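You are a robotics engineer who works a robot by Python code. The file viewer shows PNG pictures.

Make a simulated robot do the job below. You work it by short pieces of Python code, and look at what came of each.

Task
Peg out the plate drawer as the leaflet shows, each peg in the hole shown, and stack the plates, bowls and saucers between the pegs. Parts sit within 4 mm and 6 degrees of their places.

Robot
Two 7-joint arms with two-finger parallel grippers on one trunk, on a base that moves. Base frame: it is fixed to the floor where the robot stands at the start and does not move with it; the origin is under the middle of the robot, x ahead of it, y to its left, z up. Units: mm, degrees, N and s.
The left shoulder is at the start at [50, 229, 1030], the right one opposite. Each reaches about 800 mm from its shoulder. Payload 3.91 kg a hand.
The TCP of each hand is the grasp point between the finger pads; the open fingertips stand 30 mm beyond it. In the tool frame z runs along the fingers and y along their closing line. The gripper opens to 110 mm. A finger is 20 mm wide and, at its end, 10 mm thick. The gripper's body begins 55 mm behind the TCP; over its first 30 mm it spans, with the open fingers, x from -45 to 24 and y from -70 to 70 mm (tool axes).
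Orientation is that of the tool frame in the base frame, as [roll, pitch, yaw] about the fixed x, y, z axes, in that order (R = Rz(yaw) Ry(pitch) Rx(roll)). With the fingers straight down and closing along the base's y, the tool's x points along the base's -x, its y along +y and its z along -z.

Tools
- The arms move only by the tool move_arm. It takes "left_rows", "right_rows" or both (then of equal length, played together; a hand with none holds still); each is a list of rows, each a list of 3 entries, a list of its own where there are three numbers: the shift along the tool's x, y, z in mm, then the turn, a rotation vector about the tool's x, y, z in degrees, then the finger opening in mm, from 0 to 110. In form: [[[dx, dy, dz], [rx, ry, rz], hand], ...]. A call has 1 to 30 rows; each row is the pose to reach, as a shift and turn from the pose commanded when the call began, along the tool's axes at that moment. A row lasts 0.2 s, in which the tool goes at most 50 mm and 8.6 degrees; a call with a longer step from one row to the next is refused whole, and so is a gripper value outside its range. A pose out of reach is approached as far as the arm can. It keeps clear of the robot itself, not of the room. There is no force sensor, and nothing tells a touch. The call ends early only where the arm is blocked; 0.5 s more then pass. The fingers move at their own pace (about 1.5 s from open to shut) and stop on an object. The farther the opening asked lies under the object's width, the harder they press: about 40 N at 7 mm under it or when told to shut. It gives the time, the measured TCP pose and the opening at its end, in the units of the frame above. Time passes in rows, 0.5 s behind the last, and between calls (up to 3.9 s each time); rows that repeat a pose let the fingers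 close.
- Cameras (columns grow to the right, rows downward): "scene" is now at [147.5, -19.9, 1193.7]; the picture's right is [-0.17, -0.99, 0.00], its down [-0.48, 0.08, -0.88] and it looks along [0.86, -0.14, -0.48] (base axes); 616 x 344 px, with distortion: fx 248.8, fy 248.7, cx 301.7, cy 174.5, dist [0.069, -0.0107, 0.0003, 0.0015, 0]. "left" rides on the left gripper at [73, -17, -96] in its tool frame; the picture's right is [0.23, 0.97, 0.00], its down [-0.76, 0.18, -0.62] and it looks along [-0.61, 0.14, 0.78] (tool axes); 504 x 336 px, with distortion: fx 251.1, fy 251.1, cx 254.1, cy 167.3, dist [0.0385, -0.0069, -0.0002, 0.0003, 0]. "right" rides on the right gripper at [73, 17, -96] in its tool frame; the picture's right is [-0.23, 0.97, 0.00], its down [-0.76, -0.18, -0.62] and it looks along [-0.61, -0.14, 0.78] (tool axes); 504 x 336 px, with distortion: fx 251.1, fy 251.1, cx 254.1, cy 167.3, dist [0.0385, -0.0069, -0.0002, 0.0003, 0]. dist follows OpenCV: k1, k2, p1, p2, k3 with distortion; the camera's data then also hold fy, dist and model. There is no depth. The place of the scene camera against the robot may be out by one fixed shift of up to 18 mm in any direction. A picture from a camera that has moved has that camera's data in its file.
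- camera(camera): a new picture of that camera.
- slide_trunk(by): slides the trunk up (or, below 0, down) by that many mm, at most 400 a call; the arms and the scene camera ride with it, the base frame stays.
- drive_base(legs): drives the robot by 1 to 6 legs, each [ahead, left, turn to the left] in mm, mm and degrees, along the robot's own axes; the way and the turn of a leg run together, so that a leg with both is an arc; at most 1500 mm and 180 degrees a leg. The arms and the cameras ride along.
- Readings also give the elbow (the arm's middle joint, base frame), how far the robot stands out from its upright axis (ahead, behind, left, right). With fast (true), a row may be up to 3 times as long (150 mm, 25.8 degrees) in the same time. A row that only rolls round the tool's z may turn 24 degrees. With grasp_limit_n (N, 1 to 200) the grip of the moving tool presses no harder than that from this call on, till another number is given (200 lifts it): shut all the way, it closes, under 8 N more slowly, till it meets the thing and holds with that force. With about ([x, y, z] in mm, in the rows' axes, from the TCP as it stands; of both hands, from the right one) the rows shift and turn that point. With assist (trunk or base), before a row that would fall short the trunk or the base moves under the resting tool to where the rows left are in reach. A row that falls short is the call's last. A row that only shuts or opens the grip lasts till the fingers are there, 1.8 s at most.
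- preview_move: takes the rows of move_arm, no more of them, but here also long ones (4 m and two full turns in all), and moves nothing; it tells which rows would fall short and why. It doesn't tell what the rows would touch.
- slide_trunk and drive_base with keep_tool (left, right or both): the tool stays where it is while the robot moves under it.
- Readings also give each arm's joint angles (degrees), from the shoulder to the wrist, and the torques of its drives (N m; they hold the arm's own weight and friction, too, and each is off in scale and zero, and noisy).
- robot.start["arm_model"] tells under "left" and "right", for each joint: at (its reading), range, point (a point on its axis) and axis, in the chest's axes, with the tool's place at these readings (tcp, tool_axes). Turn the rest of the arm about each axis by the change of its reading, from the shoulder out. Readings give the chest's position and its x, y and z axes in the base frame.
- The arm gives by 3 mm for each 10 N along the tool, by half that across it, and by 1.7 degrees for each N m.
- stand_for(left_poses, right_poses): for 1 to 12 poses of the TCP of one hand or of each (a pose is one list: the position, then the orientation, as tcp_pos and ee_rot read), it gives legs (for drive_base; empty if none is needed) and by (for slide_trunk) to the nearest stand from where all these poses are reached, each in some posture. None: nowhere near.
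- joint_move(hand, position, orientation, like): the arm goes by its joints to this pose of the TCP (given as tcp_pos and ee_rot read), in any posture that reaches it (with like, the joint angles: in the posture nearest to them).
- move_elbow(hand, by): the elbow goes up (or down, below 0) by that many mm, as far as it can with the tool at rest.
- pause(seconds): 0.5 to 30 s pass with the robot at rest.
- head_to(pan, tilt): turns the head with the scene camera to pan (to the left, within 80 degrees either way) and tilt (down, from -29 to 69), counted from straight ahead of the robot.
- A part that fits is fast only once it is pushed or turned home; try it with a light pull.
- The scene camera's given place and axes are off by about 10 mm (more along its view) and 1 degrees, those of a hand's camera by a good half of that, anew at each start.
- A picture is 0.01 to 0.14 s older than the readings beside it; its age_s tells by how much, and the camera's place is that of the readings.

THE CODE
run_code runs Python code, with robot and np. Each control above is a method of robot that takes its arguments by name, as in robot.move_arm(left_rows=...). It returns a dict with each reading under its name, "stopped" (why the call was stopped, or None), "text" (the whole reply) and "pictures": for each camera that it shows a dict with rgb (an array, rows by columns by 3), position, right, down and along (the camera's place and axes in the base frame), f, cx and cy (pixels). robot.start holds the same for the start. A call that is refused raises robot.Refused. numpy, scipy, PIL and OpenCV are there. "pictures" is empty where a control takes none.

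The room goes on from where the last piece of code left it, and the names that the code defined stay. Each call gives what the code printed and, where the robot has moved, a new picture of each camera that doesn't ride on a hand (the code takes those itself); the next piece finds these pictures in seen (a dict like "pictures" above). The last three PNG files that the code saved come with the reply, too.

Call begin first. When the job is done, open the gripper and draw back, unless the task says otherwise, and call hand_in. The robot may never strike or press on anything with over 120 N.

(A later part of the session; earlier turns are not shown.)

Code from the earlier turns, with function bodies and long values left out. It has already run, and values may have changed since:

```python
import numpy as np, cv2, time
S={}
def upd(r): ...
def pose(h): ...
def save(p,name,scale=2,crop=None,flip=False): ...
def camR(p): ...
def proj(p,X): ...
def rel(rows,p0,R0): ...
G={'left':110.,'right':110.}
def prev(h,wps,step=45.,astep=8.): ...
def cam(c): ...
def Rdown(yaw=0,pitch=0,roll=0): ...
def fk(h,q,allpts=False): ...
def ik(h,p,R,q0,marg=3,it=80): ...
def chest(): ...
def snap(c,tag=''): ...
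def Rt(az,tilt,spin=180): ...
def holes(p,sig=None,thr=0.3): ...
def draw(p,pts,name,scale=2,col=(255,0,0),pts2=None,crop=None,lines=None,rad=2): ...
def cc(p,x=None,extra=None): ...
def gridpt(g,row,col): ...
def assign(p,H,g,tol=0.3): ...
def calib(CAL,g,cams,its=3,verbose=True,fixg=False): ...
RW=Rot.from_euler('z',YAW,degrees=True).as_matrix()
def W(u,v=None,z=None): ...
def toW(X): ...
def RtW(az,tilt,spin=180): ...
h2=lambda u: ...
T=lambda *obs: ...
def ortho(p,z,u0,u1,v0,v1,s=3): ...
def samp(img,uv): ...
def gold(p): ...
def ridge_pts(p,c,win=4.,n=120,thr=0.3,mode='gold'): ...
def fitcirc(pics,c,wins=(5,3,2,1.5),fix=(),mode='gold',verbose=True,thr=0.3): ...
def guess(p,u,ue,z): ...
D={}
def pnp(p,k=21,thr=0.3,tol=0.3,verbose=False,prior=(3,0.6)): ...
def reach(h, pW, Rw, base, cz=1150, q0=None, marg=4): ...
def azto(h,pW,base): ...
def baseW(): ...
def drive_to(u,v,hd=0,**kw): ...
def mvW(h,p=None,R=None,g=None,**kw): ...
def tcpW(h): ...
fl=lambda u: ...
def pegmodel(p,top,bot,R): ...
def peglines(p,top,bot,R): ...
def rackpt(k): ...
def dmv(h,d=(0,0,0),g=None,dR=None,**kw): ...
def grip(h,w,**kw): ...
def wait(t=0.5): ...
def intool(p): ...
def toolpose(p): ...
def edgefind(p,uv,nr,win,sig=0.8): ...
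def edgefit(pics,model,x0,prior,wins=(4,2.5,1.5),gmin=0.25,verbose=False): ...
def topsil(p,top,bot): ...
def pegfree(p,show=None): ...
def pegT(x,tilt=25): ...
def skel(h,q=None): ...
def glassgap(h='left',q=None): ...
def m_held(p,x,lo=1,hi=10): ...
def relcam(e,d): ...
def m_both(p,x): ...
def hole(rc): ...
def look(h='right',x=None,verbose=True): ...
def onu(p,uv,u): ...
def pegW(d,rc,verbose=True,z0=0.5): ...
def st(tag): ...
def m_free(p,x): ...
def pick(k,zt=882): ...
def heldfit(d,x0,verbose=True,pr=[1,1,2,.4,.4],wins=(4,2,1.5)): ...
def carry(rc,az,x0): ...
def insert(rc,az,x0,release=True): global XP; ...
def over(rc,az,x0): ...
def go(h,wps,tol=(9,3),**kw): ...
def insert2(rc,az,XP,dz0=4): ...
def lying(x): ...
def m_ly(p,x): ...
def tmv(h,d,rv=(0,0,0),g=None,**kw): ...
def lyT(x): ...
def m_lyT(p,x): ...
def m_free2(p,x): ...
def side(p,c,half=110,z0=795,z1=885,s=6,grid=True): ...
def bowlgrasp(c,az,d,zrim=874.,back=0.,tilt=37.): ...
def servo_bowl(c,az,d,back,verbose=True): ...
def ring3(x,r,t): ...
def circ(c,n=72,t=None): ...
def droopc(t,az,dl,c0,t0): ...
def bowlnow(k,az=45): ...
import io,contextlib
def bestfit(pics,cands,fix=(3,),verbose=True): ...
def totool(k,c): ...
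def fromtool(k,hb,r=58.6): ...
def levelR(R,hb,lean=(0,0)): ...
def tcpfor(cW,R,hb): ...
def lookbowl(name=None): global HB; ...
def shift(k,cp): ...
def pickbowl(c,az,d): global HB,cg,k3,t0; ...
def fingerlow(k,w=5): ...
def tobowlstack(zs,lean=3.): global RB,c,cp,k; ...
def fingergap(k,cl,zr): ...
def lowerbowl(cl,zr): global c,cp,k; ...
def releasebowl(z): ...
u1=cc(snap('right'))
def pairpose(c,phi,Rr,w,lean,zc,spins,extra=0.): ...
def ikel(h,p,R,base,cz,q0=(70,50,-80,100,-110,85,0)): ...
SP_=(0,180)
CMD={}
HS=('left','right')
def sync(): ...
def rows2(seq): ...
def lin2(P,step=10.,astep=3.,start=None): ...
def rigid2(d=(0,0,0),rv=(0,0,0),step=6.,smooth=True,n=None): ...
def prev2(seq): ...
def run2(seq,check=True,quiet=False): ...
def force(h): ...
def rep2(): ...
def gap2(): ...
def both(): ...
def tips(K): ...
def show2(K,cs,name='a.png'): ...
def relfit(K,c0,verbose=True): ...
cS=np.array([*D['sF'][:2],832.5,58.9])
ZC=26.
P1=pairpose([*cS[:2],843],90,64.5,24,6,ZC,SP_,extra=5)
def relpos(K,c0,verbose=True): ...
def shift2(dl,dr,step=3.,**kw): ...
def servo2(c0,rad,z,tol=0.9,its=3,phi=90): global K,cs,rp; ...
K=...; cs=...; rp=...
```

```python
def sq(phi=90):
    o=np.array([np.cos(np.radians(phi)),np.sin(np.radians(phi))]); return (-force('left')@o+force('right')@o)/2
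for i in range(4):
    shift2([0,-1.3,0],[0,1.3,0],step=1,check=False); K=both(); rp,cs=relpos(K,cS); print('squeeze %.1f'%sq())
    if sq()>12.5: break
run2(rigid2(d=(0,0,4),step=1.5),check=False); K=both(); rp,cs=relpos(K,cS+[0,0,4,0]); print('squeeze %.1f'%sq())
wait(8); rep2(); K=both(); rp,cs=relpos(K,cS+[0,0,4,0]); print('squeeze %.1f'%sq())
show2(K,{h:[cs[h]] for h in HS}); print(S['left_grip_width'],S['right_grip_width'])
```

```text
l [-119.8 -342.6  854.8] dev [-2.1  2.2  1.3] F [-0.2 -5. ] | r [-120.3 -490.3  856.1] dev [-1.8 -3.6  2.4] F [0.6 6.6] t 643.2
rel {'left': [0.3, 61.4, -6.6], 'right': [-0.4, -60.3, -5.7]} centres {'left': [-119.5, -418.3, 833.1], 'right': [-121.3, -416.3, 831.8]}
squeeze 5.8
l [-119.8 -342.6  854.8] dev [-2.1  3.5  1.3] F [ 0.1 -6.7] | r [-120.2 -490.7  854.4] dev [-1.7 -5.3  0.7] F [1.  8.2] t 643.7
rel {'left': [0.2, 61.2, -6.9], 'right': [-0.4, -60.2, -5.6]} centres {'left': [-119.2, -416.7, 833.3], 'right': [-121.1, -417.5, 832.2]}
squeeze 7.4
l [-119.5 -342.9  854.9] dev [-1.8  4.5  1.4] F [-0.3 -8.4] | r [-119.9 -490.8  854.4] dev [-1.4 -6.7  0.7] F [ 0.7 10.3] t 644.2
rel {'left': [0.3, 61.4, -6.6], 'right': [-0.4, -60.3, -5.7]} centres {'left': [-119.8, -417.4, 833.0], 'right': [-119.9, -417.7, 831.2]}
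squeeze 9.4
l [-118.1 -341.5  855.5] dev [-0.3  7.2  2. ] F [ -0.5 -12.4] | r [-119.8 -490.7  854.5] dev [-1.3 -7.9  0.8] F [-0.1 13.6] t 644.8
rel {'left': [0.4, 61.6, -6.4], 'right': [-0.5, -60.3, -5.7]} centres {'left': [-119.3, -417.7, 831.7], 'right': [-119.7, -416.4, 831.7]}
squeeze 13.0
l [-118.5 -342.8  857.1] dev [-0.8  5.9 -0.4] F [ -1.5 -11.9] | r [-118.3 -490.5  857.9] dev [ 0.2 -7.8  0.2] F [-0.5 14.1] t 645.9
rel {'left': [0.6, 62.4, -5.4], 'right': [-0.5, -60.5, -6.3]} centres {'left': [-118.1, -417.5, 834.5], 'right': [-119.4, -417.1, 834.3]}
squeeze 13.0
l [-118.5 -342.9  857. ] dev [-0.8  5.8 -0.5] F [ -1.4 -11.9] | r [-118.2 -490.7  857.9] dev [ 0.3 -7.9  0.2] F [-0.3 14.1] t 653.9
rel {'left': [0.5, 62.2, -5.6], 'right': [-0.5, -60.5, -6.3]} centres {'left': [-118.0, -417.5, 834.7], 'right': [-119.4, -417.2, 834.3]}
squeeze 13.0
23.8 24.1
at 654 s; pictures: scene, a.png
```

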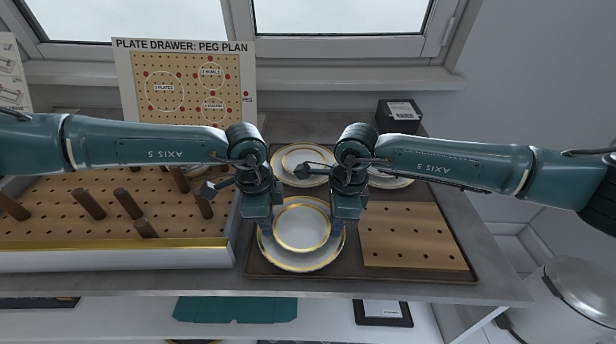

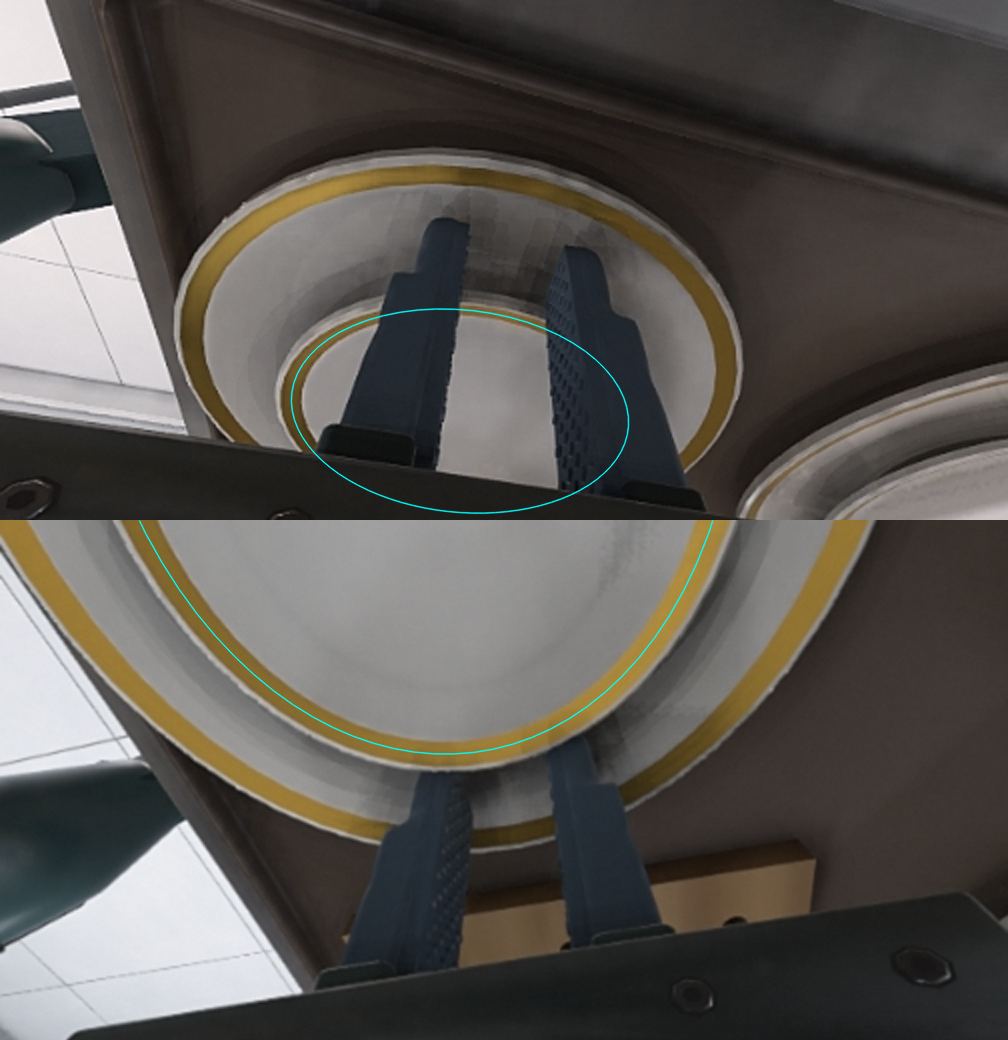

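```python
def ride(fn,**kw):
    """trunk or base move with the arms riding along; keeps CMD consistent"""
    c0,C0=chest(); r=upd(fn(**kw)); c1,C1=chest(); Q=C1@C0.T; u,s_,vt=np.linalg.svd(Q); Q=u@vt
    for h in HS: CMD[h]=(c1+Q@(CMD[h][0]-c0),Q@CMD[h][1])
    if r['stopped']: print('STOPPED',r['stopped'])
    rep2(); return r
def held(r=58.9,dz=6.,verbose=True):
    """refit the held dish from both cameras"""
    global K,rp,cs
    K=both(); T_=tips(K); c0=np.r_[(T_['left'][0]+T_['right'][0])/2+[0,0,dz],r]
    rp,cs=relpos(K,c0,verbose); d=T_['left'][0]-T_['right'][0]; ph=np.degrees(np.arctan2(d[1],d[0])); s=sq(ph)
    if verbose: print('   phi %.1f squeeze %.1f'%(ph,s))
    return s
ride(robot.slide_trunk,by=12); held()
ride(robot.drive_base,legs=[[0,20,0]]); held()
ride(robot.drive_base,legs=[[0,-20,0]]); held()
run2(rigid2(rv=(0,0,-20))); held()
run2(rigid2(rv=(0,0,-25))); held()
show2(K,{h:[cs[h]] for h in HS})
```

```text
l [-118.3 -342.8  870.1] dev [-1.1  5.1  2.4] F [ -1.7 -12.3] | r [-119.4 -489.6  869.2] dev [-1.4 -7.6  1.3] F [-1.1 14.3] t 654.7
rel {'left': [0.8, 62.7, -5.1], 'right': [-0.6, -60.5, -6.3]} centres {'left': [-117.8, -419.3, 844.8], 'right': [-119.7, -416.4, 846.5]}
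   phi 88.9 squeeze 13.3
l [-118.7 -322.1  870.6] dev [-1.5  5.4  4.3] F [ -1. -12.] | r [-118.8 -470.3  870.3] dev [-0.8 -8.8  3.8] F [-0.4 14.6] t 655.7
rel {'left': [1.0, 62.9, -4.8], 'right': [-0.7, -60.5, -6.3]} centres {'left': [-119.4, -398.7, 845.9], 'right': [-118.4, -396.3, 846.2]}
   phi 89.8 squeeze 13.3
l [-118.2 -342.8  870.1] dev [-1.2  5.1  3. ] F [ -1.1 -12.2] | r [-118.8 -487.6  869.2] dev [-0.9 -5.6  2. ] F [-0.4 14.7] t 656.9
rel {'left': [0.9, 62.9, -4.9], 'right': [-0.6, -60.4, -6.2]} centres {'left': [-118.8, -417.1, 845.4], 'right': [-118.5, -415.6, 846.0]}
   phi 89.6 squeeze 13.5
l [ -94.1 -346.1  871. ] dev [-0.   6.   3.9] F [ -7.3 -12.2] | r [-144.2 -482.9  868.5] dev [-3.4 -5.1  1.3] F [ 4.7 13.1] t 659.1
rel {'left': [22.3, 59.1, -4.5], 'right': [-21.2, -56.9, -7.0]} centres {'left': [-120.4, -415.8, 846.3], 'right': [-120.1, -414.8, 846.3]}
   phi 69.7 squeeze 13.9
l [ -67.4 -361.7  871.5] dev [2.4 6.1 4.4] F [-11.9  -9.7] | r [-172.4 -466.4  868.6] dev [-7.2 -4.4  1.4] F [10.1 10.2] t 661.9
rel {'left': [47.4, 45.5, -1.8], 'right': [-43.3, -42.8, -7.6]} centres {'left': [-122.6, -416.8, 844.6], 'right': [-120.1, -414.1, 847.3]}
   phi 44.6 squeeze 14.8
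at 662 s; pictures: scene, a.png
```

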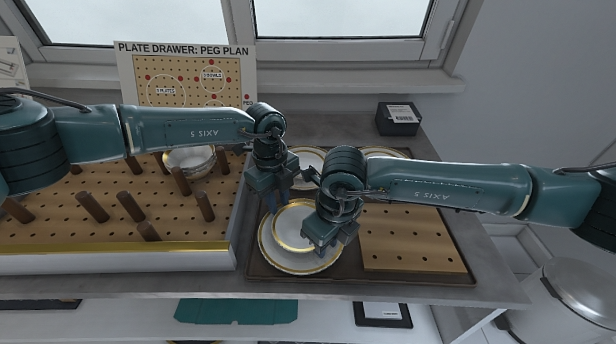

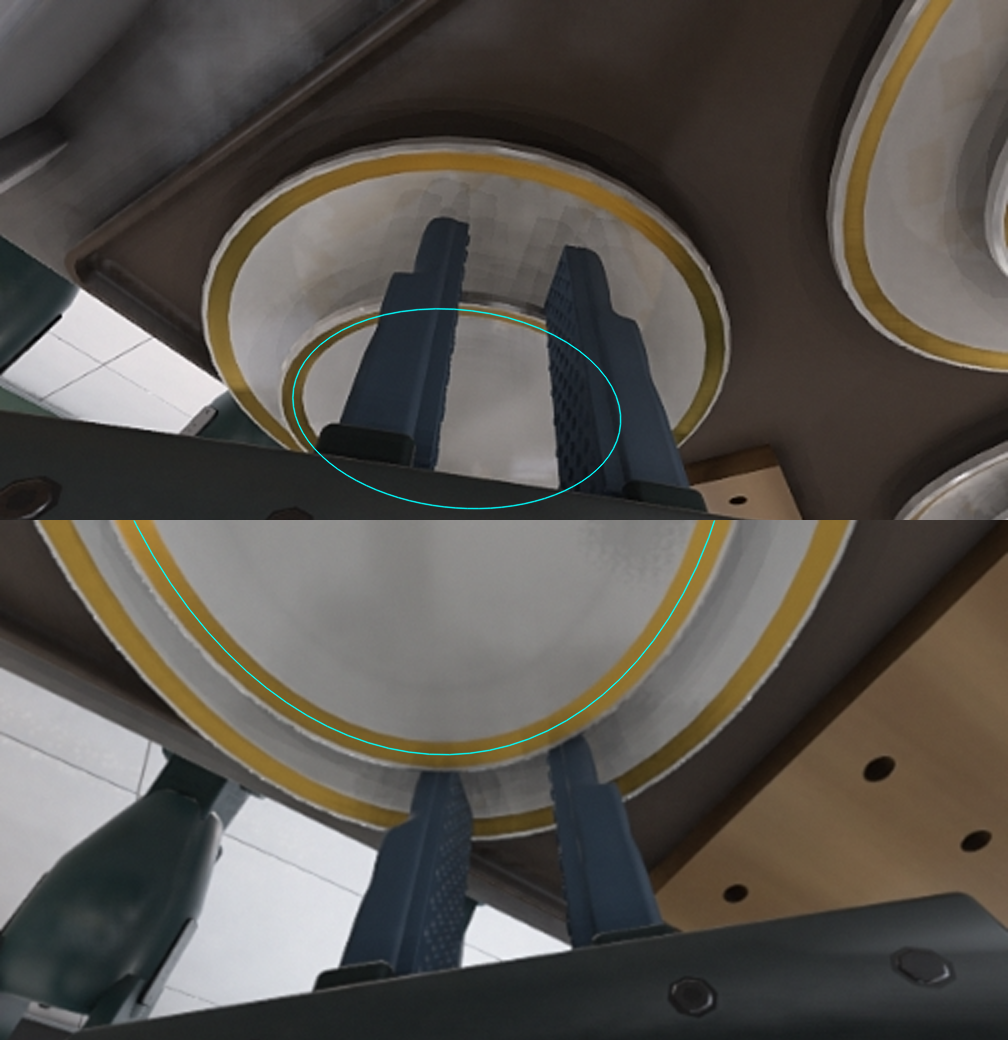

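```python
def centre2(K=None):
    """midpoint of the two contact tip edges from grid-corrected cameras"""
    K=K or both(); out={}
    for h,sp in zip(HS,SP_):
        with contextlib.redirect_stdout(io.StringIO()): k=pnp(K[h],21,prior=(2,.15))
        K[h]=k; t,R=toolpose(k)
        if k.get('nh',0)<6: t=(t+pose(h)[0])/2
        out[h]=toW(t+R@np.array([-10. if sp==0 else 10.,0,30]))
    m=(out['left']+out['right'])/2; d=out['left']-out['right']
    print('mid',m.round(1),'dz %.1f phi %.1f span %.1f'%(d[2],np.degrees(np.arctan2(d[1],d[0])),np.linalg.norm(d)),'holes',[K[h].get('nh',0) for h in HS],'squeeze %.1f'%sq(np.degrees(np.arctan2(d[1],d[0]))))
    return m,d,K
def pic2(K,name='a.png'): save(np.vstack([K[h]['rgb'][:260] for h in HS]),name,2)
def step_to(v,u=None,hd=0):
    b=baseW(); a=np.radians(b[2]); d=np.array([(b[0] if u is None else u),v])-b[:2]
    return ride(robot.drive_base,legs=[[float(d[0]*np.cos(a)+d[1]*np.sin(a)),float(-d[0]*np.sin(a)+d[1]*np.cos(a)),float(hd-b[2])]])
print(S['trunk travel left (down, up)'])
shift2([0,0,-1],[0,0,1],check=False)
ride(robot.slide_trunk,by=92); held()
step_to(-122); print(baseW())
run2(rigid2(d=(40,0,0)))
m,d,K=centre2(); pic2(K); print(glassgap())
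```

```text
[-390.0, 113.0]
l [ -67.8 -361.8  871.1] dev [2. 6. 5.] F [-11.6 -10.4] | r [-172.8 -466.4  869. ] dev [-7.6 -4.4  0.8] F [10.3 10.3] t 662.6
l [ -66.9 -362.2  961.6] dev [3.  6.9 3.8] F [-12.   -9.8] | r [-170.1 -467.3  959.3] dev [-4.8 -4.  -0.6] F [10.6 10.1] t 664.3
rel {'left': [46.1, 44.9, -3.4], 'right': [-43.1, -42.7, -6.9]} centres {'left': [-122.3, -416.4, 934.9], 'right': [-119.0, -415.3, 937.8]}
   phi 45.4 squeeze 15.1
l [-65.3 -64.7 963.2] dev [3.2 6.2 6. ] F [-12.4 -10.1] | r [-170.4 -168.6  961.3] dev [-6.2 -3.8  2. ] F [11.3 10.5] t 667.6
[-572.5 -120.5   -0.2]
l [-27.3 -63.4 963. ] dev [1.2 7.5 5.8] F [-11.3  -9.7] | r [-129.5 -167.9  961.9] dev [-5.4 -3.   2.6] F [9.9 9.1] t 670.1
mid [ -78.2 -116.1  932.9] dz 1.4 phi 45.2 span 122.6 holes [13, 0] squeeze 14.1
333.0
at 670 s; pictures: scene, a.png
```

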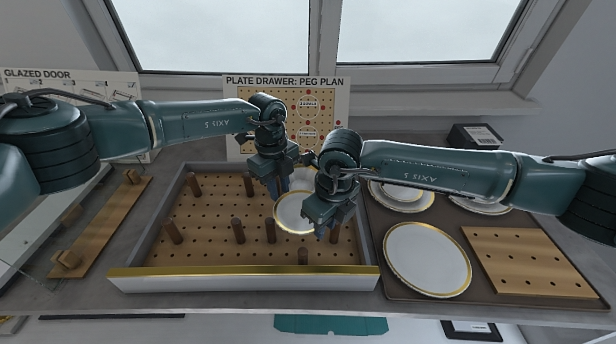

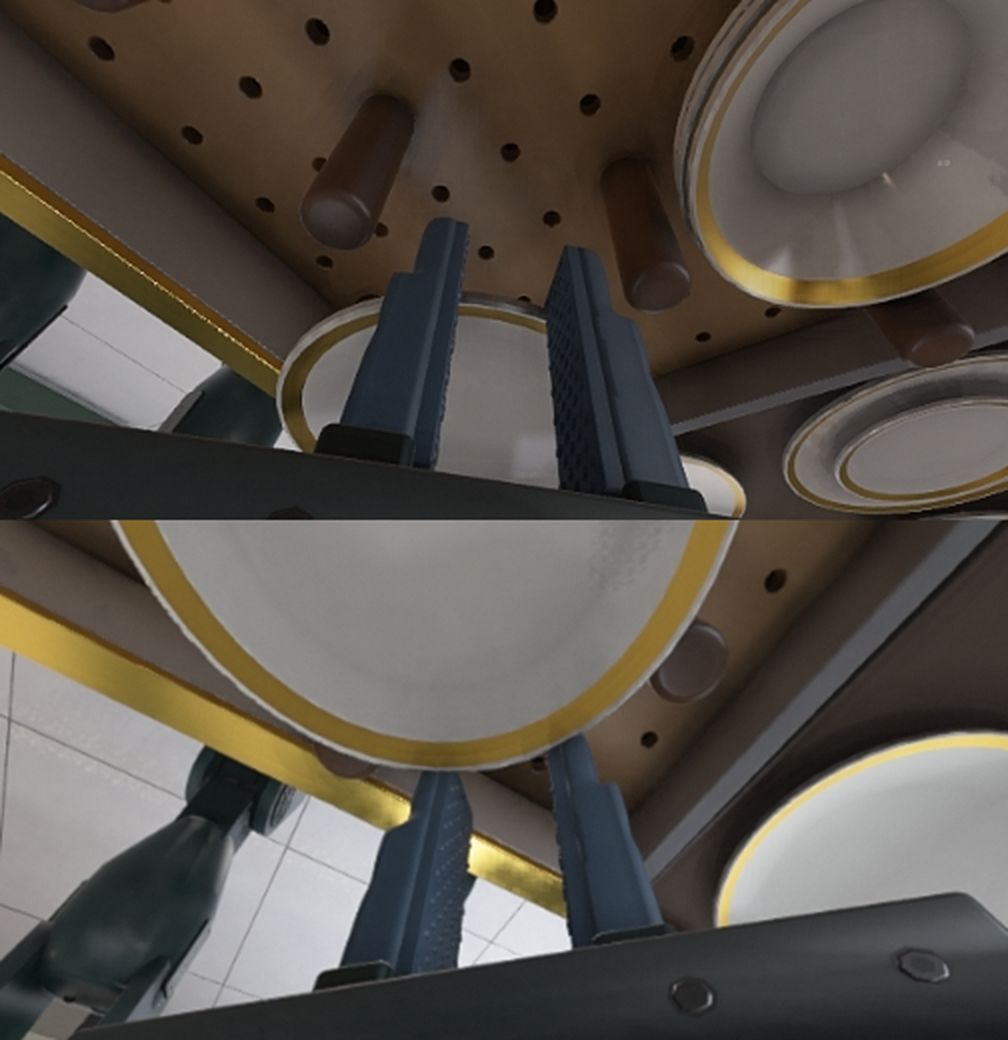

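```python
def centre2(half,K=None):
    K=K or both(); out={}
    for h,sp in zip(HS,SP_):
        with contextlib.redirect_stdout(io.StringIO()): k=pnp(K[h],21,prior=(2,.15))
        K[h]=k; t,R=toolpose(k)
        if k.get('nh',0)<6: t=(t+pose(h)[0])/2
        out[h]=toW(t+R@np.array([-10. if sp==0 else 10.,0,30]))
    m=(out['left']+out['right'])/2; d=out['left']-out['right']; e=d/np.linalg.norm(d)
    est=[out[h]+s*half*e for h,s in (('left',-1),('right',1)) if K[h].get('nh',0)>=6]
    if est: m=np.r_[np.mean(est,0)[:2],m[2]]
    ph=np.degrees(np.arctan2(d[1],d[0]))
    print('mid',m.round(1),'tips z %.1f %.1f phi %.1f span %.1f'%(out['left'][2],out['right'][2],ph,np.linalg.norm(d)),'holes',[K[h].get('nh',0) for h in HS],'squeeze %.1f'%sq(ph))
    return m,d,K
def fullF(h,tau0):
    c,C=chest(); p,R,pts,axs=fk(h,S[h+'_joint angles'],True); tip=p+R[:,2]*24
    J=(np.cross(axs,tip-pts)/1000.)@C.T@RW
    return np.linalg.lstsq(J,np.array(S[h+'_joint torques'])-tau0,rcond=None)[0]
def taus(): return {h:np.array(S[h+'_joint torques']) for h in HS}
def centre_on(tg,half,tol=0.9,its=3):
    m,d,K=centre2(half)
    for i in range(its):
        e=np.array(tg)-m[:2]
        if np.linalg.norm(e)<tol: break
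        run2(rigid2(d=np.r_[e*(1 if np.linalg.norm(e)>3 else 0.8),0]),check=False,quiet=True); m,d,K=centre2(half)
    return m,d,K
TS=[-80,-120]
m,d,K=centre_on(TS,61.2)
ride(robot.slide_trunk,by=float(910-m[2])); m,d,K=centre_on(TS,61.2)
ride(robot.slide_trunk,by=float(880-m[2])); m,d,K=centre_on(TS,61.2,tol=1.3)
ride(robot.slide_trunk,by=float(838-m[2])); m,d,K=centre_on(TS,61.2); pic2(K)
```

```text
mid [ -78.1 -116.1  932.8] tips z 933.5 932.2 phi 45.2 span 122.6 holes [14, 0] squeeze 14.1
mid [ -80.8 -119.8  932.9] tips z 933.5 932.2 phi 45.2 span 122.2 holes [14, 0] squeeze 15.0
l [-28.2 -67.4 940.7] dev [1.6 6.8 5.3] F [-11.1  -9.9] | r [-131.5 -172.   939.7] dev [-6.1 -4.   2.2] F [11.4  9.7] t 671.6
mid [ -80.3 -119.5  910.6] tips z 910.9 910.3 phi 45.3 span 122.6 holes [13, 0] squeeze 14.8
l [-28.3 -67.5 909.2] dev [-0.5  6.5  3.1] F [-11.2 -10. ] | r [-132.8 -172.3  910.5] dev [-9.3 -4.3  2.3] F [11.3  9.9] t 672.6
mid [ -80.8 -119.   880.4] tips z 881.0 879.9 phi 45.3 span 123.0 holes [10, 0] squeeze 15.0
mid [ -79.8 -120.   879.7] tips z 879.8 879.6 phi 45.5 span 122.5 holes [10, 0] squeeze 15.0
l [-27.4 -68.3 868.1] dev [1.3 7.1 4.9] F [-11.5 -10.2] | r [-130.5 -172.5  868.7] dev [-6.2 -3.1  3.5] F [11.4 10.1] t 674.4
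mid [ -79.7 -120.9  838.6] tips z 838.6 838.6 phi 45.5 span 121.9 holes [10, 0] squeeze 15.3
at 674 s; pictures: scene, a.png
```

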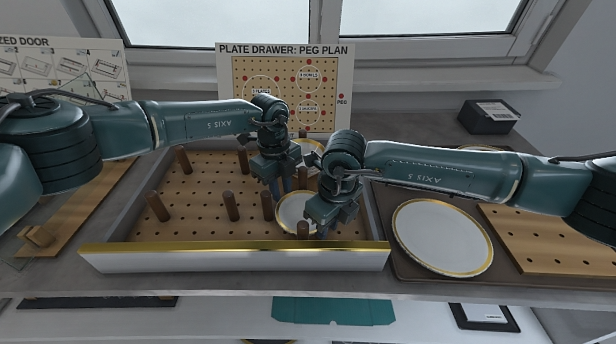

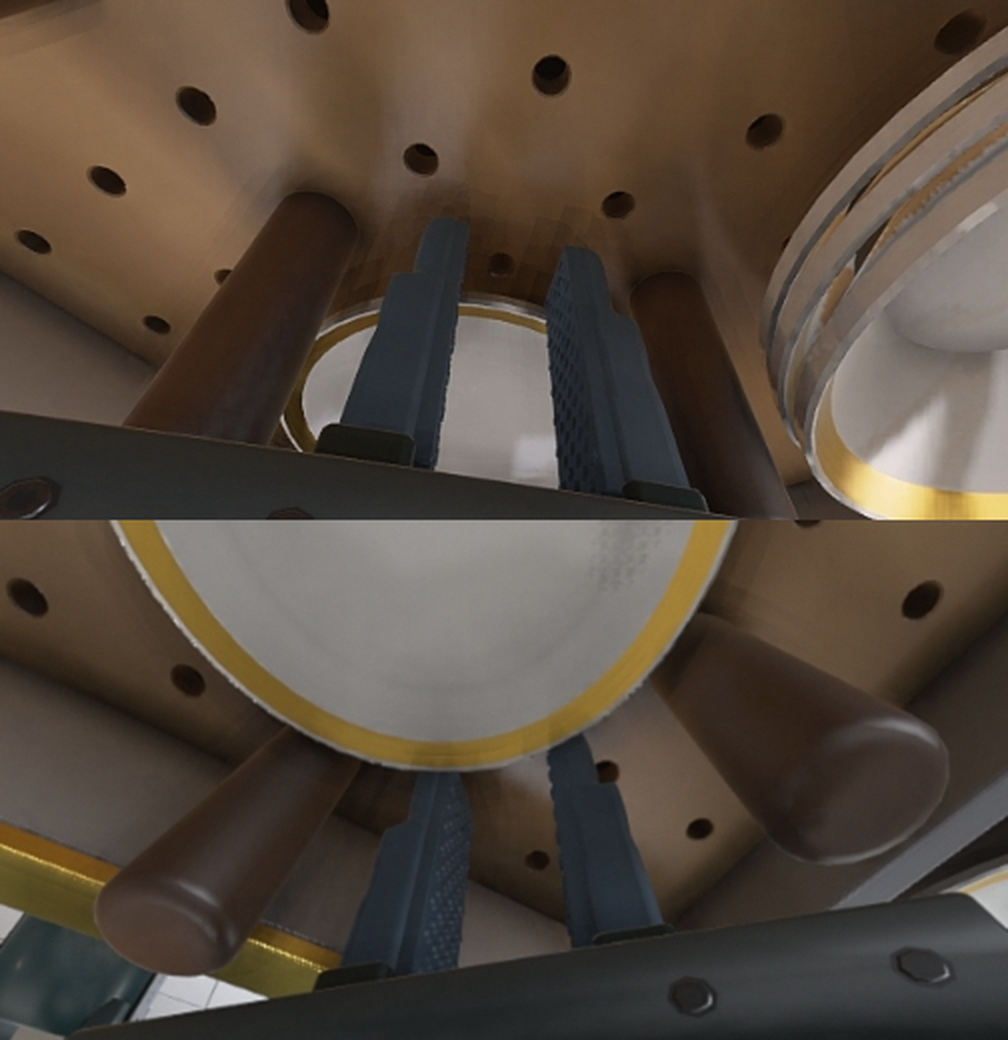

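```python
def settle(half,nmax=8,st=2.):
    m,d,K=centre2(half); z0=m[2]; t0_=taus()
    for i in range(nmax):
        run2(rigid2(d=(0,0,-st),n=2),check=False,quiet=True); m,d,K=centre2(half)
        Fz=[fullF(h,t0_[h])[2] for h in HS]; lag=(i+1)*st-(z0-m[2]); print('   Fz',np.round(Fz,1),'lag %.1f'%lag)
        if sum(Fz)<-5 or lag>2.5: break
    return m,d,K
m,d,K=settle(61.2); pic2(K)
```

```text
mid [ -79.7 -120.8  838.7] tips z 838.8 838.6 phi 45.5 span 122.0 holes [9, 0] squeeze 15.3
mid [ -79.2 -120.8  836.7] tips z 836.7 836.7 phi 45.3 span 122.1 holes [10, 0] squeeze 15.1
   Fz [-0.8  0.5] lag -0.0
mid [ -79.9 -120.3  834.1] tips z 834.9 833.4 phi 45.0 span 122.3 holes [10, 0] squeeze 14.6
   Fz [-0.3  0.4] lag -0.6
mid [ -79.6 -119.9  831.4] tips z 832.4 830.4 phi 44.9 span 120.8 holes [9, 0] squeeze 14.1
   Fz [-0.2  0.5] lag -1.3
mid [ -79.8 -120.1  830.8] tips z 831.1 830.6 phi 44.9 span 120.7 holes [10, 0] squeeze 15.5
   Fz [-1.9 -2.9] lag 0.1
mid [ -79.4 -120.   830.5] tips z 830.1 831.0 phi 45.2 span 122.3 holes [8, 0] squeeze 15.4
   Fz [-2.1 -6.7] lag 1.8
at 678 s; pictures: scene, a.png
```

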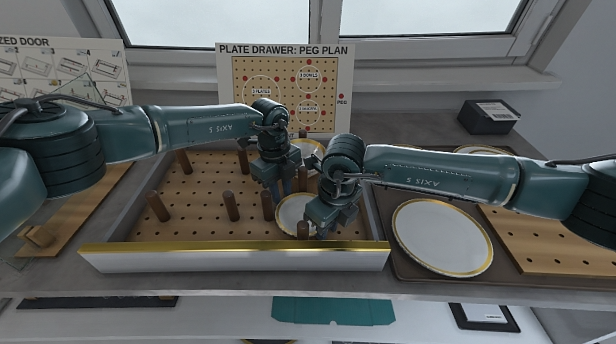

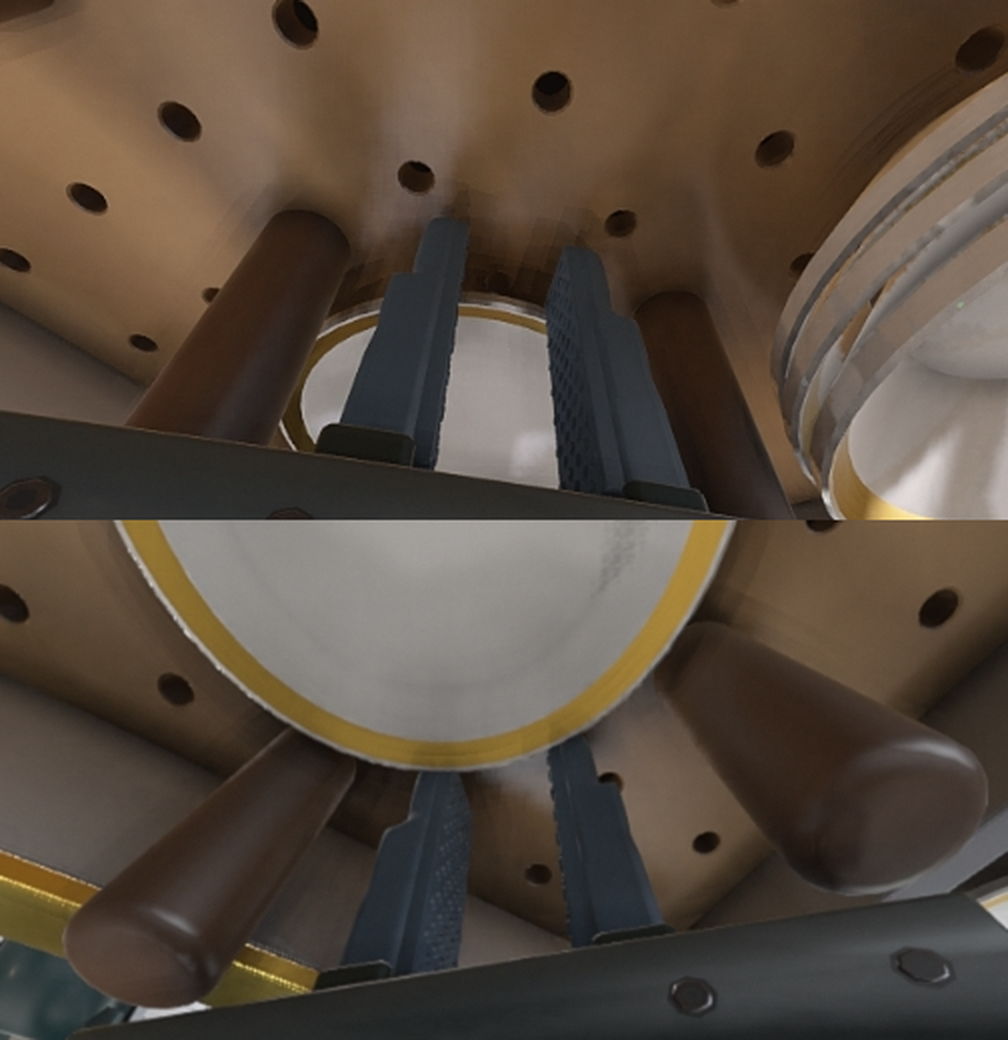

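```python
def part(d_,out=12.,up=1.5):
    e=d_*[1,1,0]/np.linalg.norm(d_[:2]); shift2(e*out+[0,0,up],-e*out+[0,0,up],step=1.2,check=False)
def where(c0,name='a.png'):
    K=both(); ps=[]
    for h in HS:
        with contextlib.redirect_stdout(io.StringIO()): k=pnp(K[h],21,prior=(2,.15))
        K[h]=k
        if k.get('nh',0)>=6: ps.append(k)
    c=fitcirc(ps,c0,fix=(3,),wins=(4,2,1.5)); show2(K,{h:[c] for h in HS},name); return c
part(d); run2(rigid2(d=(0,0,25),step=6),check=False); ride(robot.slide_trunk,by=80)
cS1=where([-80,-120,837,58.9])
```

```text
l [-25.3 -66.1 858.9] dev [-5.1  0.8  4.2] F [-0.5  0.4] | r [-135.4 -177.2  861.5] dev [-2.6  0.6  4.8] F [0.2 0.1] t 680.1
l [-22.5 -64.4 885.1] dev [-2.3  2.5  5.4] F [-0.5  0.5] | r [-136.1 -177.8  884. ] dev [-3.4  0.1  2.3] F [0.7 0.4] t 682.4
l [-23.9 -65.3 963.3] dev [-4.7  2.2  3.4] F [-0.9  0.6] | r [-136.4 -178.4  964.5] dev [-4.7  0.1  2.6] F [-0.2  0.4] t 683.9
[ -81.2 -121.4  836.9   58.9] n [79] mad 0.06
at 684 s; pictures: scene, a.png
```

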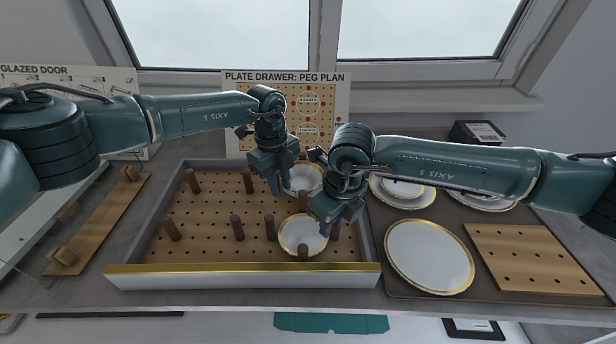

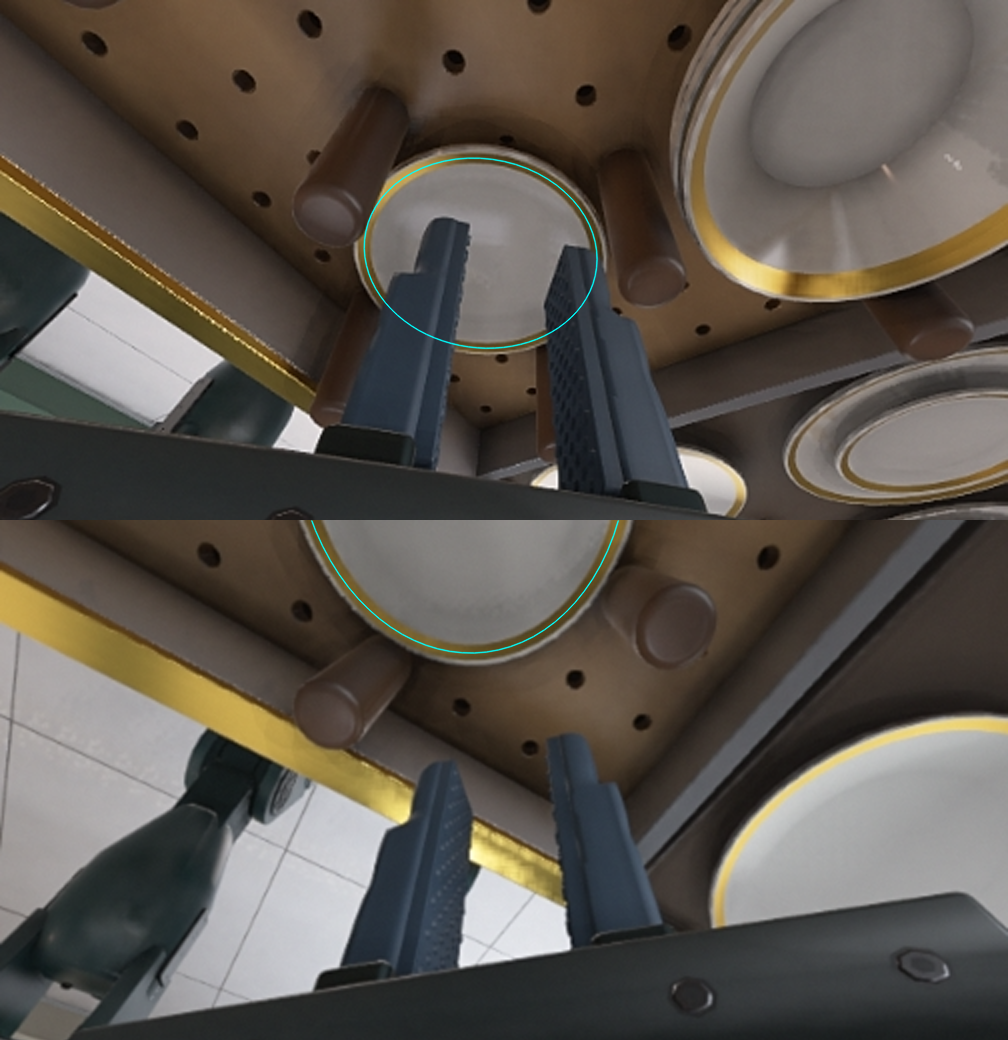

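```python
sync()
def setgrip(w):
    upd(robot.move_arm(**{h+'_rows':[[[0,0,0],[0,0,0],float(w)]] for h in HS})); G['left']=G['right']=w
run2(rigid2(d=(-40,0,10),rv=(0,0,45),step=10))
step_to(-416,u=-580); setgrip(40); sync()
cP=np.array([*D['pF'][:2],824.7,92.])
P1=pairpose([*cP[:2],940],90,97,40,6,ZC,SP_,extra=4); run2(lin2(P1,step=12))
ride(robot.slide_trunk,by=-80); sync()
P1=pairpose([*cP[:2],840],90,97,40,6,ZC,SP_,extra=4); run2(lin2(P1,step=8))
K=both(); rp,cs=relpos(K,cP); show2(K,{h:[cs[h]] for h in HS}); print(S['left_joint angles'],S['right_joint angles'],S['chest position'])
```

```text
l [-120.6  -43.6  975.2] dev [-0.3 -1.5  1.9] F [0.4 0.5] | r [-119.4 -201.4  974.8] dev [0.6 0.3 0.3] F [-0.6  0.5] t 688.2
l [-127.3 -333.   974.6] dev [ 1.5 -1.   0.6] F [-0.1  0. ] | r [-126.1 -492.7  975.5] dev [ 1.5 -1.1  0.2] F [-0.4  0.2] t 691.5
l [-120.9 -304.7  964.6] dev [-0.7 -0.5 -0.2] F [0.4 1.1] | r [-121.8 -529.   965.1] dev [-1.6 -1.6  0.3] F [-0.3  0.3] t 693.2
l [-119.8 -304.8  885.9] dev [-0.4 -0.7 -3.8] F [0.7 0.4] | r [-120.5 -529.2  886.2] dev [-1.  -1.9 -3.5] F [0.4 0.7] t 694.7
l [-120.  -303.2  864.8] dev [ 0.2  1.  -0. ] F [0.8 0.2] | r [-121.8 -526.2  864.7] dev [-1.5  1.2 -0.1] F [-0.3  0.6] t 695.8
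rel {'left': [-1.0, 100.3, 10.6], 'right': [-1.9, -97.3, 9.7]} centres {'left': [-118.6, -416.9, 824.6], 'right': [-120.9, -414.8, 824.7]}
[85.8, 31.9, -105.4, 94.8, -92.5, 67.3, 152.9] [72.7, 34.4, -88.0, 95.2, -101.8, 78.2, -28.8] [305.7, -285.5, 1170.6]
at 696 s; pictures: scene, a.png
```

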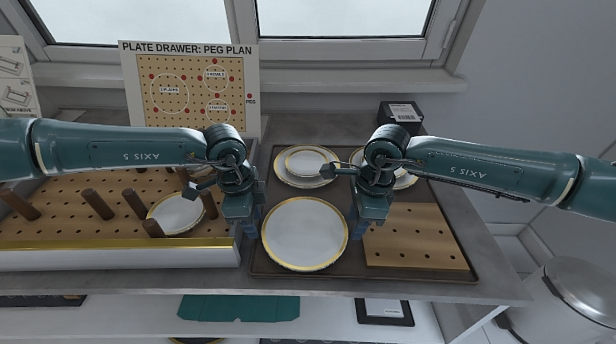

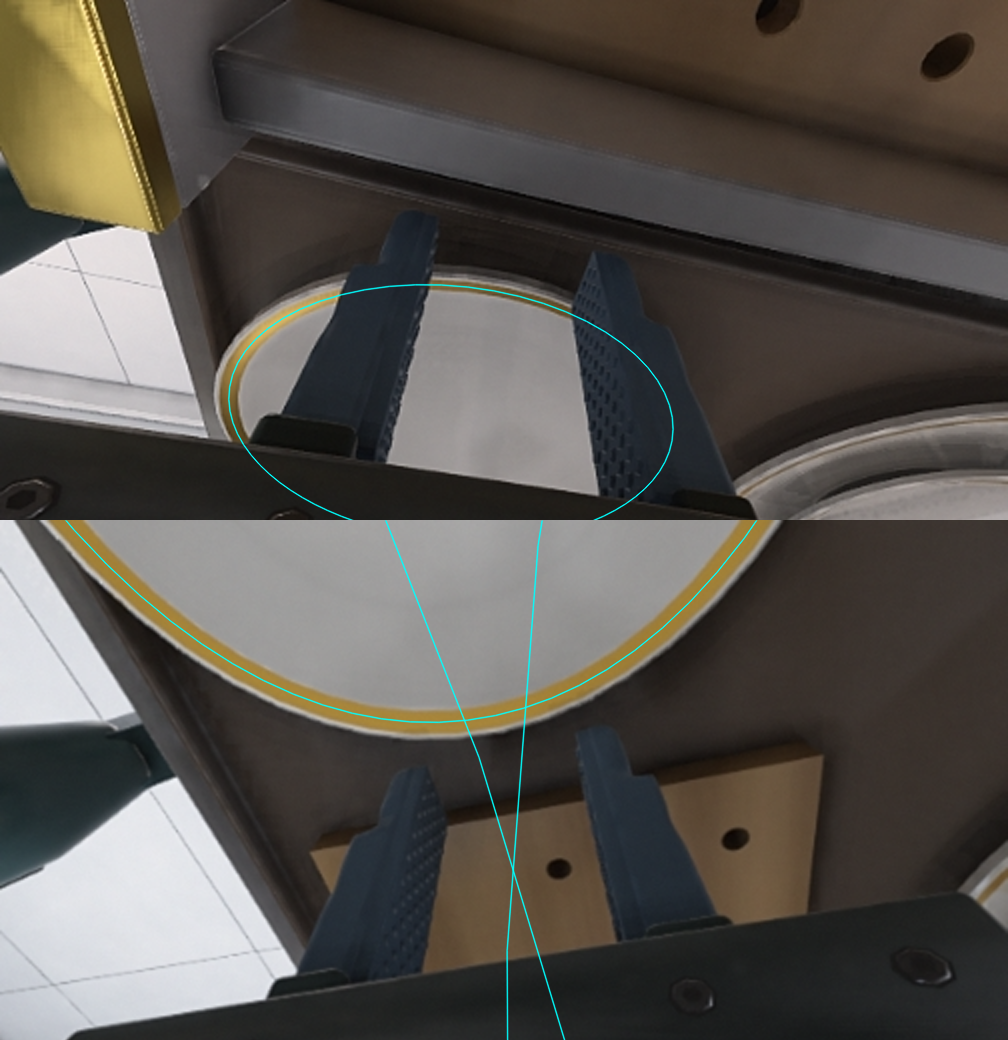

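```python
_proj=proj
def proj(p,X):
    X=np.array(X,float).reshape(-1,3); uv=_proj(p,X); c=(X-np.array(p['position']))@camR(p)
    bad=(c[:,2]<1)|((c[:,0]**2+c[:,1]**2)>4.5*c[:,2]**2)
    uv[bad]=9999+np.arange(bad.sum())[:,None]; return uv
def squeeze(c0,F,phi=90,nmax=14):
    global K,rp,cs
    o=np.array([np.cos(np.radians(phi)),np.sin(np.radians(phi)),0])
    for i in range(nmax):
        s=sq(phi)
        if s>F-0.8: break
        st=1.8 if s<1.5 else min(3.,(F-s)/1.9)
        shift2(-o*st,o*st,step=1,check=False,quiet=True)
    K=both(); rp,cs=relpos(K,c0); rep2(); print('squeeze %.1f'%sq(phi))
def ringref():
    """image position of the gold band next to the fingers"""
    out={}
    for h in HS:
        o=ridge_pts(K[h],cs[h],3); m=abs(o[:,1]-250)<28; out[h]=o[m,1:3]
    return out
def slip(ref):
    out=[]
    for h in HS:
        k=K[h]; Gd=k.setdefault('gold',gold(k)); s=np.arange(-12,12.01,.25); v=[]
        for u in ref[h]:
            pr_=samp(Gd,np.c_[np.full(len(s),u[0]),u[1]+s]); w=np.clip(pr_-0.55*pr_.max(),0,None)*(abs(s-s[pr_.argmax()])<6); v.append((w*s).sum()/w.sum())
        out.append(round(float(np.median(v)),2) if v else None)
    return out
servo2(cP,98,-8.5,its=3)
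squeeze(cP,11); ref=ringref(); print(slip(ref))
run2(rigid2(d=(0,0,6),step=1.5),check=False); held(92,8.5); print('slip px',slip(ref))
wait(8); held(92,8.5); print('slip px',slip(ref))
show2(K,{h:[cs[h]] for h in HS})
```

```text
l [-119.5 -307.6  845.2] dev [-0.3 -1.  -0.6] F [0.6 0.6] | r [-118.6 -527.5  845.5] dev [-0.3  0.7 -1.1] F [0.1 0.7] t 697.7
<string>:4: RuntimeWarning: invalid value encountered in divide
rel {'left': [-0.0, 96.8, -9.8], 'right': [0.7, -98.1, -8.6]} centres {'left': [-119.1, -417.2, 824.8], 'right': [-120.3, -416.2, 825.5]}
l [-120.5 -306.4  845.4] dev [-1.3 -0.7 -1.3] F [0.1 0.6] | r [-119.1 -527.9  846.1] dev [-0.4  0.2 -0.5] F [0.2 0.5] t 698.2
rel {'left': [-0.6, 97.6, -9.0], 'right': [-0.5, -97.9, -8.5]} centres {'left': [-118.7, -416.1, 825.0], 'right': [-120.7, -415.8, 824.5]}
rel {'left': [-0.2, 92.9, -9.0], 'right': [-0.2, -91.6, -7.8]} centres {'left': [-119.1, -416.3, 825.3], 'right': [-120.4, -415.8, 824.9]}
l [-121.5 -310.9  845.6] dev [-2.3  5.8 -1.1] F [-0.2 -8.9] | r [-120.5 -521.7  845.9] dev [-1.8 -4.6 -0.7] F [ 1.6 11.7] t 702.3
squeeze 10.3
[0.01, 0.16]
l [-118.8 -311.3  850.6] dev [ 0.4  5.4 -2.1] F [-1.6 -9.8] | r [-117.2 -523.4  850.1] dev [ 1.6 -6.3 -2.5] F [-0.5 11.8] t 703.6
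rel {'left': [-0.0, 93.0, -8.8], 'right': [-0.4, -91.8, -8.1]} centres {'left': [-119.1, -417.9, 828.7], 'right': [-120.7, -416.5, 827.6]}
   phi 89.9 squeeze 10.8
slip px [-0.02, -0.1]
rel {'left': [-0.0, 93.1, -8.8], 'right': [-0.4, -91.8, -8.1]} centres {'left': [-119.0, -418.0, 828.6], 'right': [-120.7, -416.6, 827.5]}
   phi 89.9 squeeze 11.1
slip px [-0.01, -0.2]
at 712 s; pictures: scene, a.png
```

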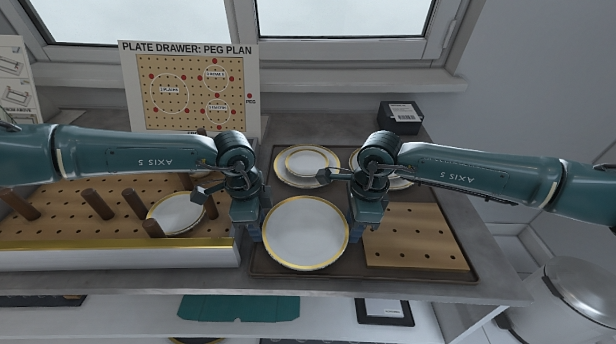

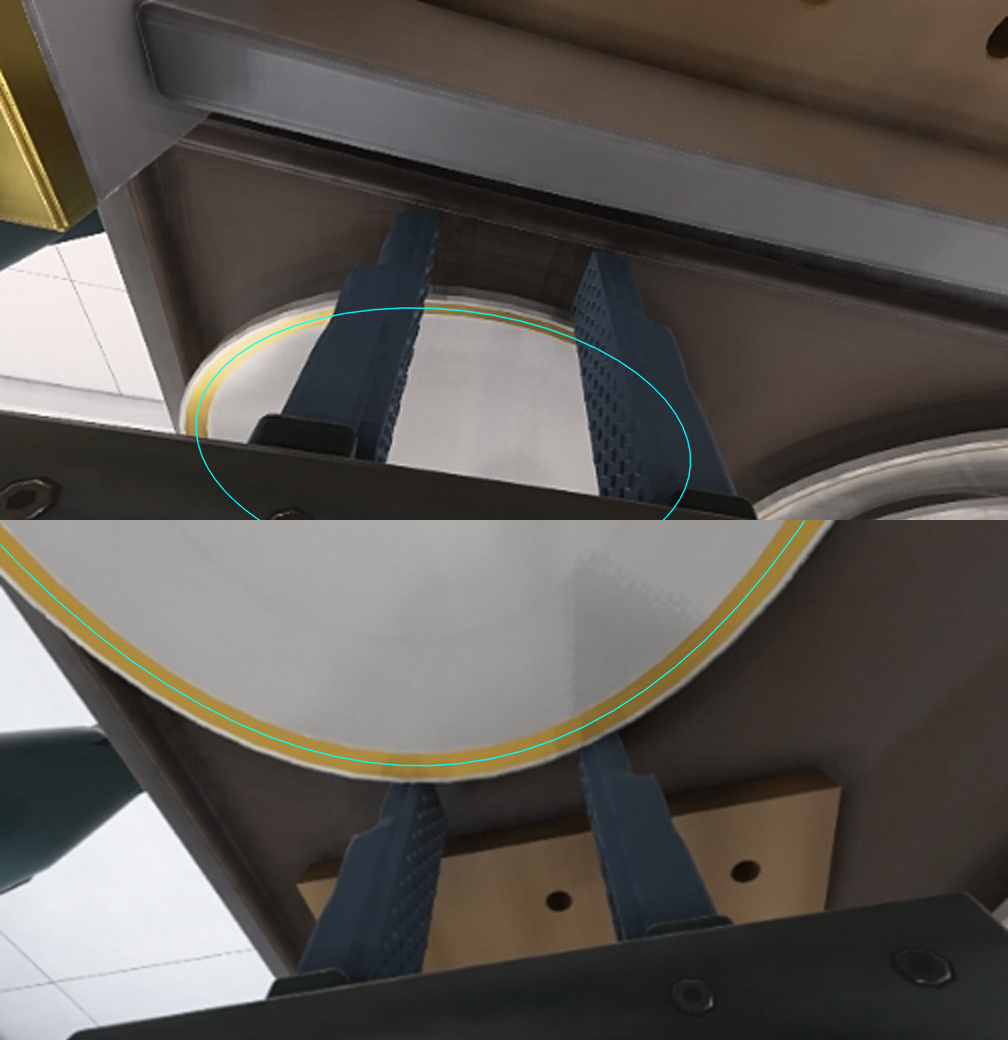

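```python
squeeze(np.r_[cP[:2],828,92],17); ref=ringref()
run2(rigid2(d=(12,0,6),step=3)); held(92,8.5); print('slip px',slip(ref))
print(S['trunk travel left (down, up)'])
ride(robot.slide_trunk,by=float(min(100,S['trunk travel left (down, up)'][1]-5))); T_=tips(both()); print(T_)
run2(rigid2(d=(0,0,930-T_['left'][0][2]),step=4)); s=held(92,8.5); print('slip px',slip(ref)); assert s>13
step_to(-120,u=-570); gA=cc(snap('scene'))
step_to(0,u=-555); gB=cc(snap('scene')); s=held(92,8.5); print('slip px',slip(ref)); print(baseW(),glassgap(),skel('left').round())
save(gA,'a.png',2); save(gB,'b.png',2)
```

```text
no pts
rel {'left': [1.3, 89.9, -6.5], 'right': [-0.2, -91.8, -8.1]} centres {'left': [-120.2, -415.8, 828.0], 'right': [-120.2, -417.1, 826.9]}
l [-119.9 -312.8  849.7] dev [-0.7  7.9 -3. ] F [ -2.5 -16. ] | r [-119.1 -522.1  849.3] dev [-0.3 -9.  -3.3] F [ 0.  18.6] t 713.6
squeeze 17.3
l [-107.5 -311.9  855. ] dev [-0.3  8.8 -3.7] F [ -2.6 -16.4] | r [-107.4 -521.3  854.5] dev [-0.6 -8.2 -4.1] F [ 0.1 19. ] t 715.3
rel {'left': [-0.3, 93.3, -8.5], 'right': [-0.0, -91.8, -8.1]} centres {'left': [-106.8, -417.6, 833.5], 'right': [-107.6, -415.6, 833.2]}
   phi 89.9 squeeze 17.7
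slip px [None, -0.13]
[-387.0, 116.0]
l [-107.5 -312.2  954.6] dev [ 0.8  9.  -1.4] F [ -2.8 -17.1] | r [-105.2 -520.9  953.5] dev [ 2.6 -7.3 -2.5] F [-1.1 19.7] t 717.1
{'left': (array([-106.8, -324.7,  925. ]), array([-106.9, -304.8,  923.4])), 'right': (array([-106.7, -508.4,  923.9]), array([-106.8, -528.3,  922.3]))}
l [-106.2 -312.1  960.5] dev [ 2.1  9.  -0.5] F [ -2.9 -16.4] | r [-106.  -521.5  960.4] dev [ 1.8 -7.9 -0.6] F [ 0.  18.7] t 717.9
rel {'left': [-0.5, 93.0, -8.9], 'right': [0.1, -91.8, -8.0]} centres {'left': [-106.0, -417.4, 939.8], 'right': [-107.5, -417.1, 938.6]}
   phi 89.8 squeeze 17.6
slip px [None, 0.05]
l [-91.7 -27.3 961.5] dev [2.  9.5 1.6] F [ -2.5 -16.4] | r [ -91.8 -237.2  960.2] dev [ 1.7 -8.   0.4] F [-0.1 19.4] t 721.0
l [-75.7  99.8 961.3] dev [ 1.7 10.8  1. ] F [ -2.4 -16.5] | r [ -74.3 -110.8  960.9] dev [ 2.6 -7.4  0.7] F [-0.  19.1] t 722.9
rel {'left': [-0.4, 93.2, -8.7], 'right': [0.0, -91.7, -7.9]} centres {'left': [-75.9, -6.4, 939.4], 'right': [-76.8, -5.5, 938.7]}
   phi 90.1 squeeze 17.8
slip px [None, -0.23]
[-555.2   -3.1    0.1] 215.0 [[-505.  226. 1267.]
 [-225.  358. 1242.]
 [ -77.  113. 1150.]
 [ -77.   98.  961.]]
at 723 s; pictures: scene, a.png, b.png
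```

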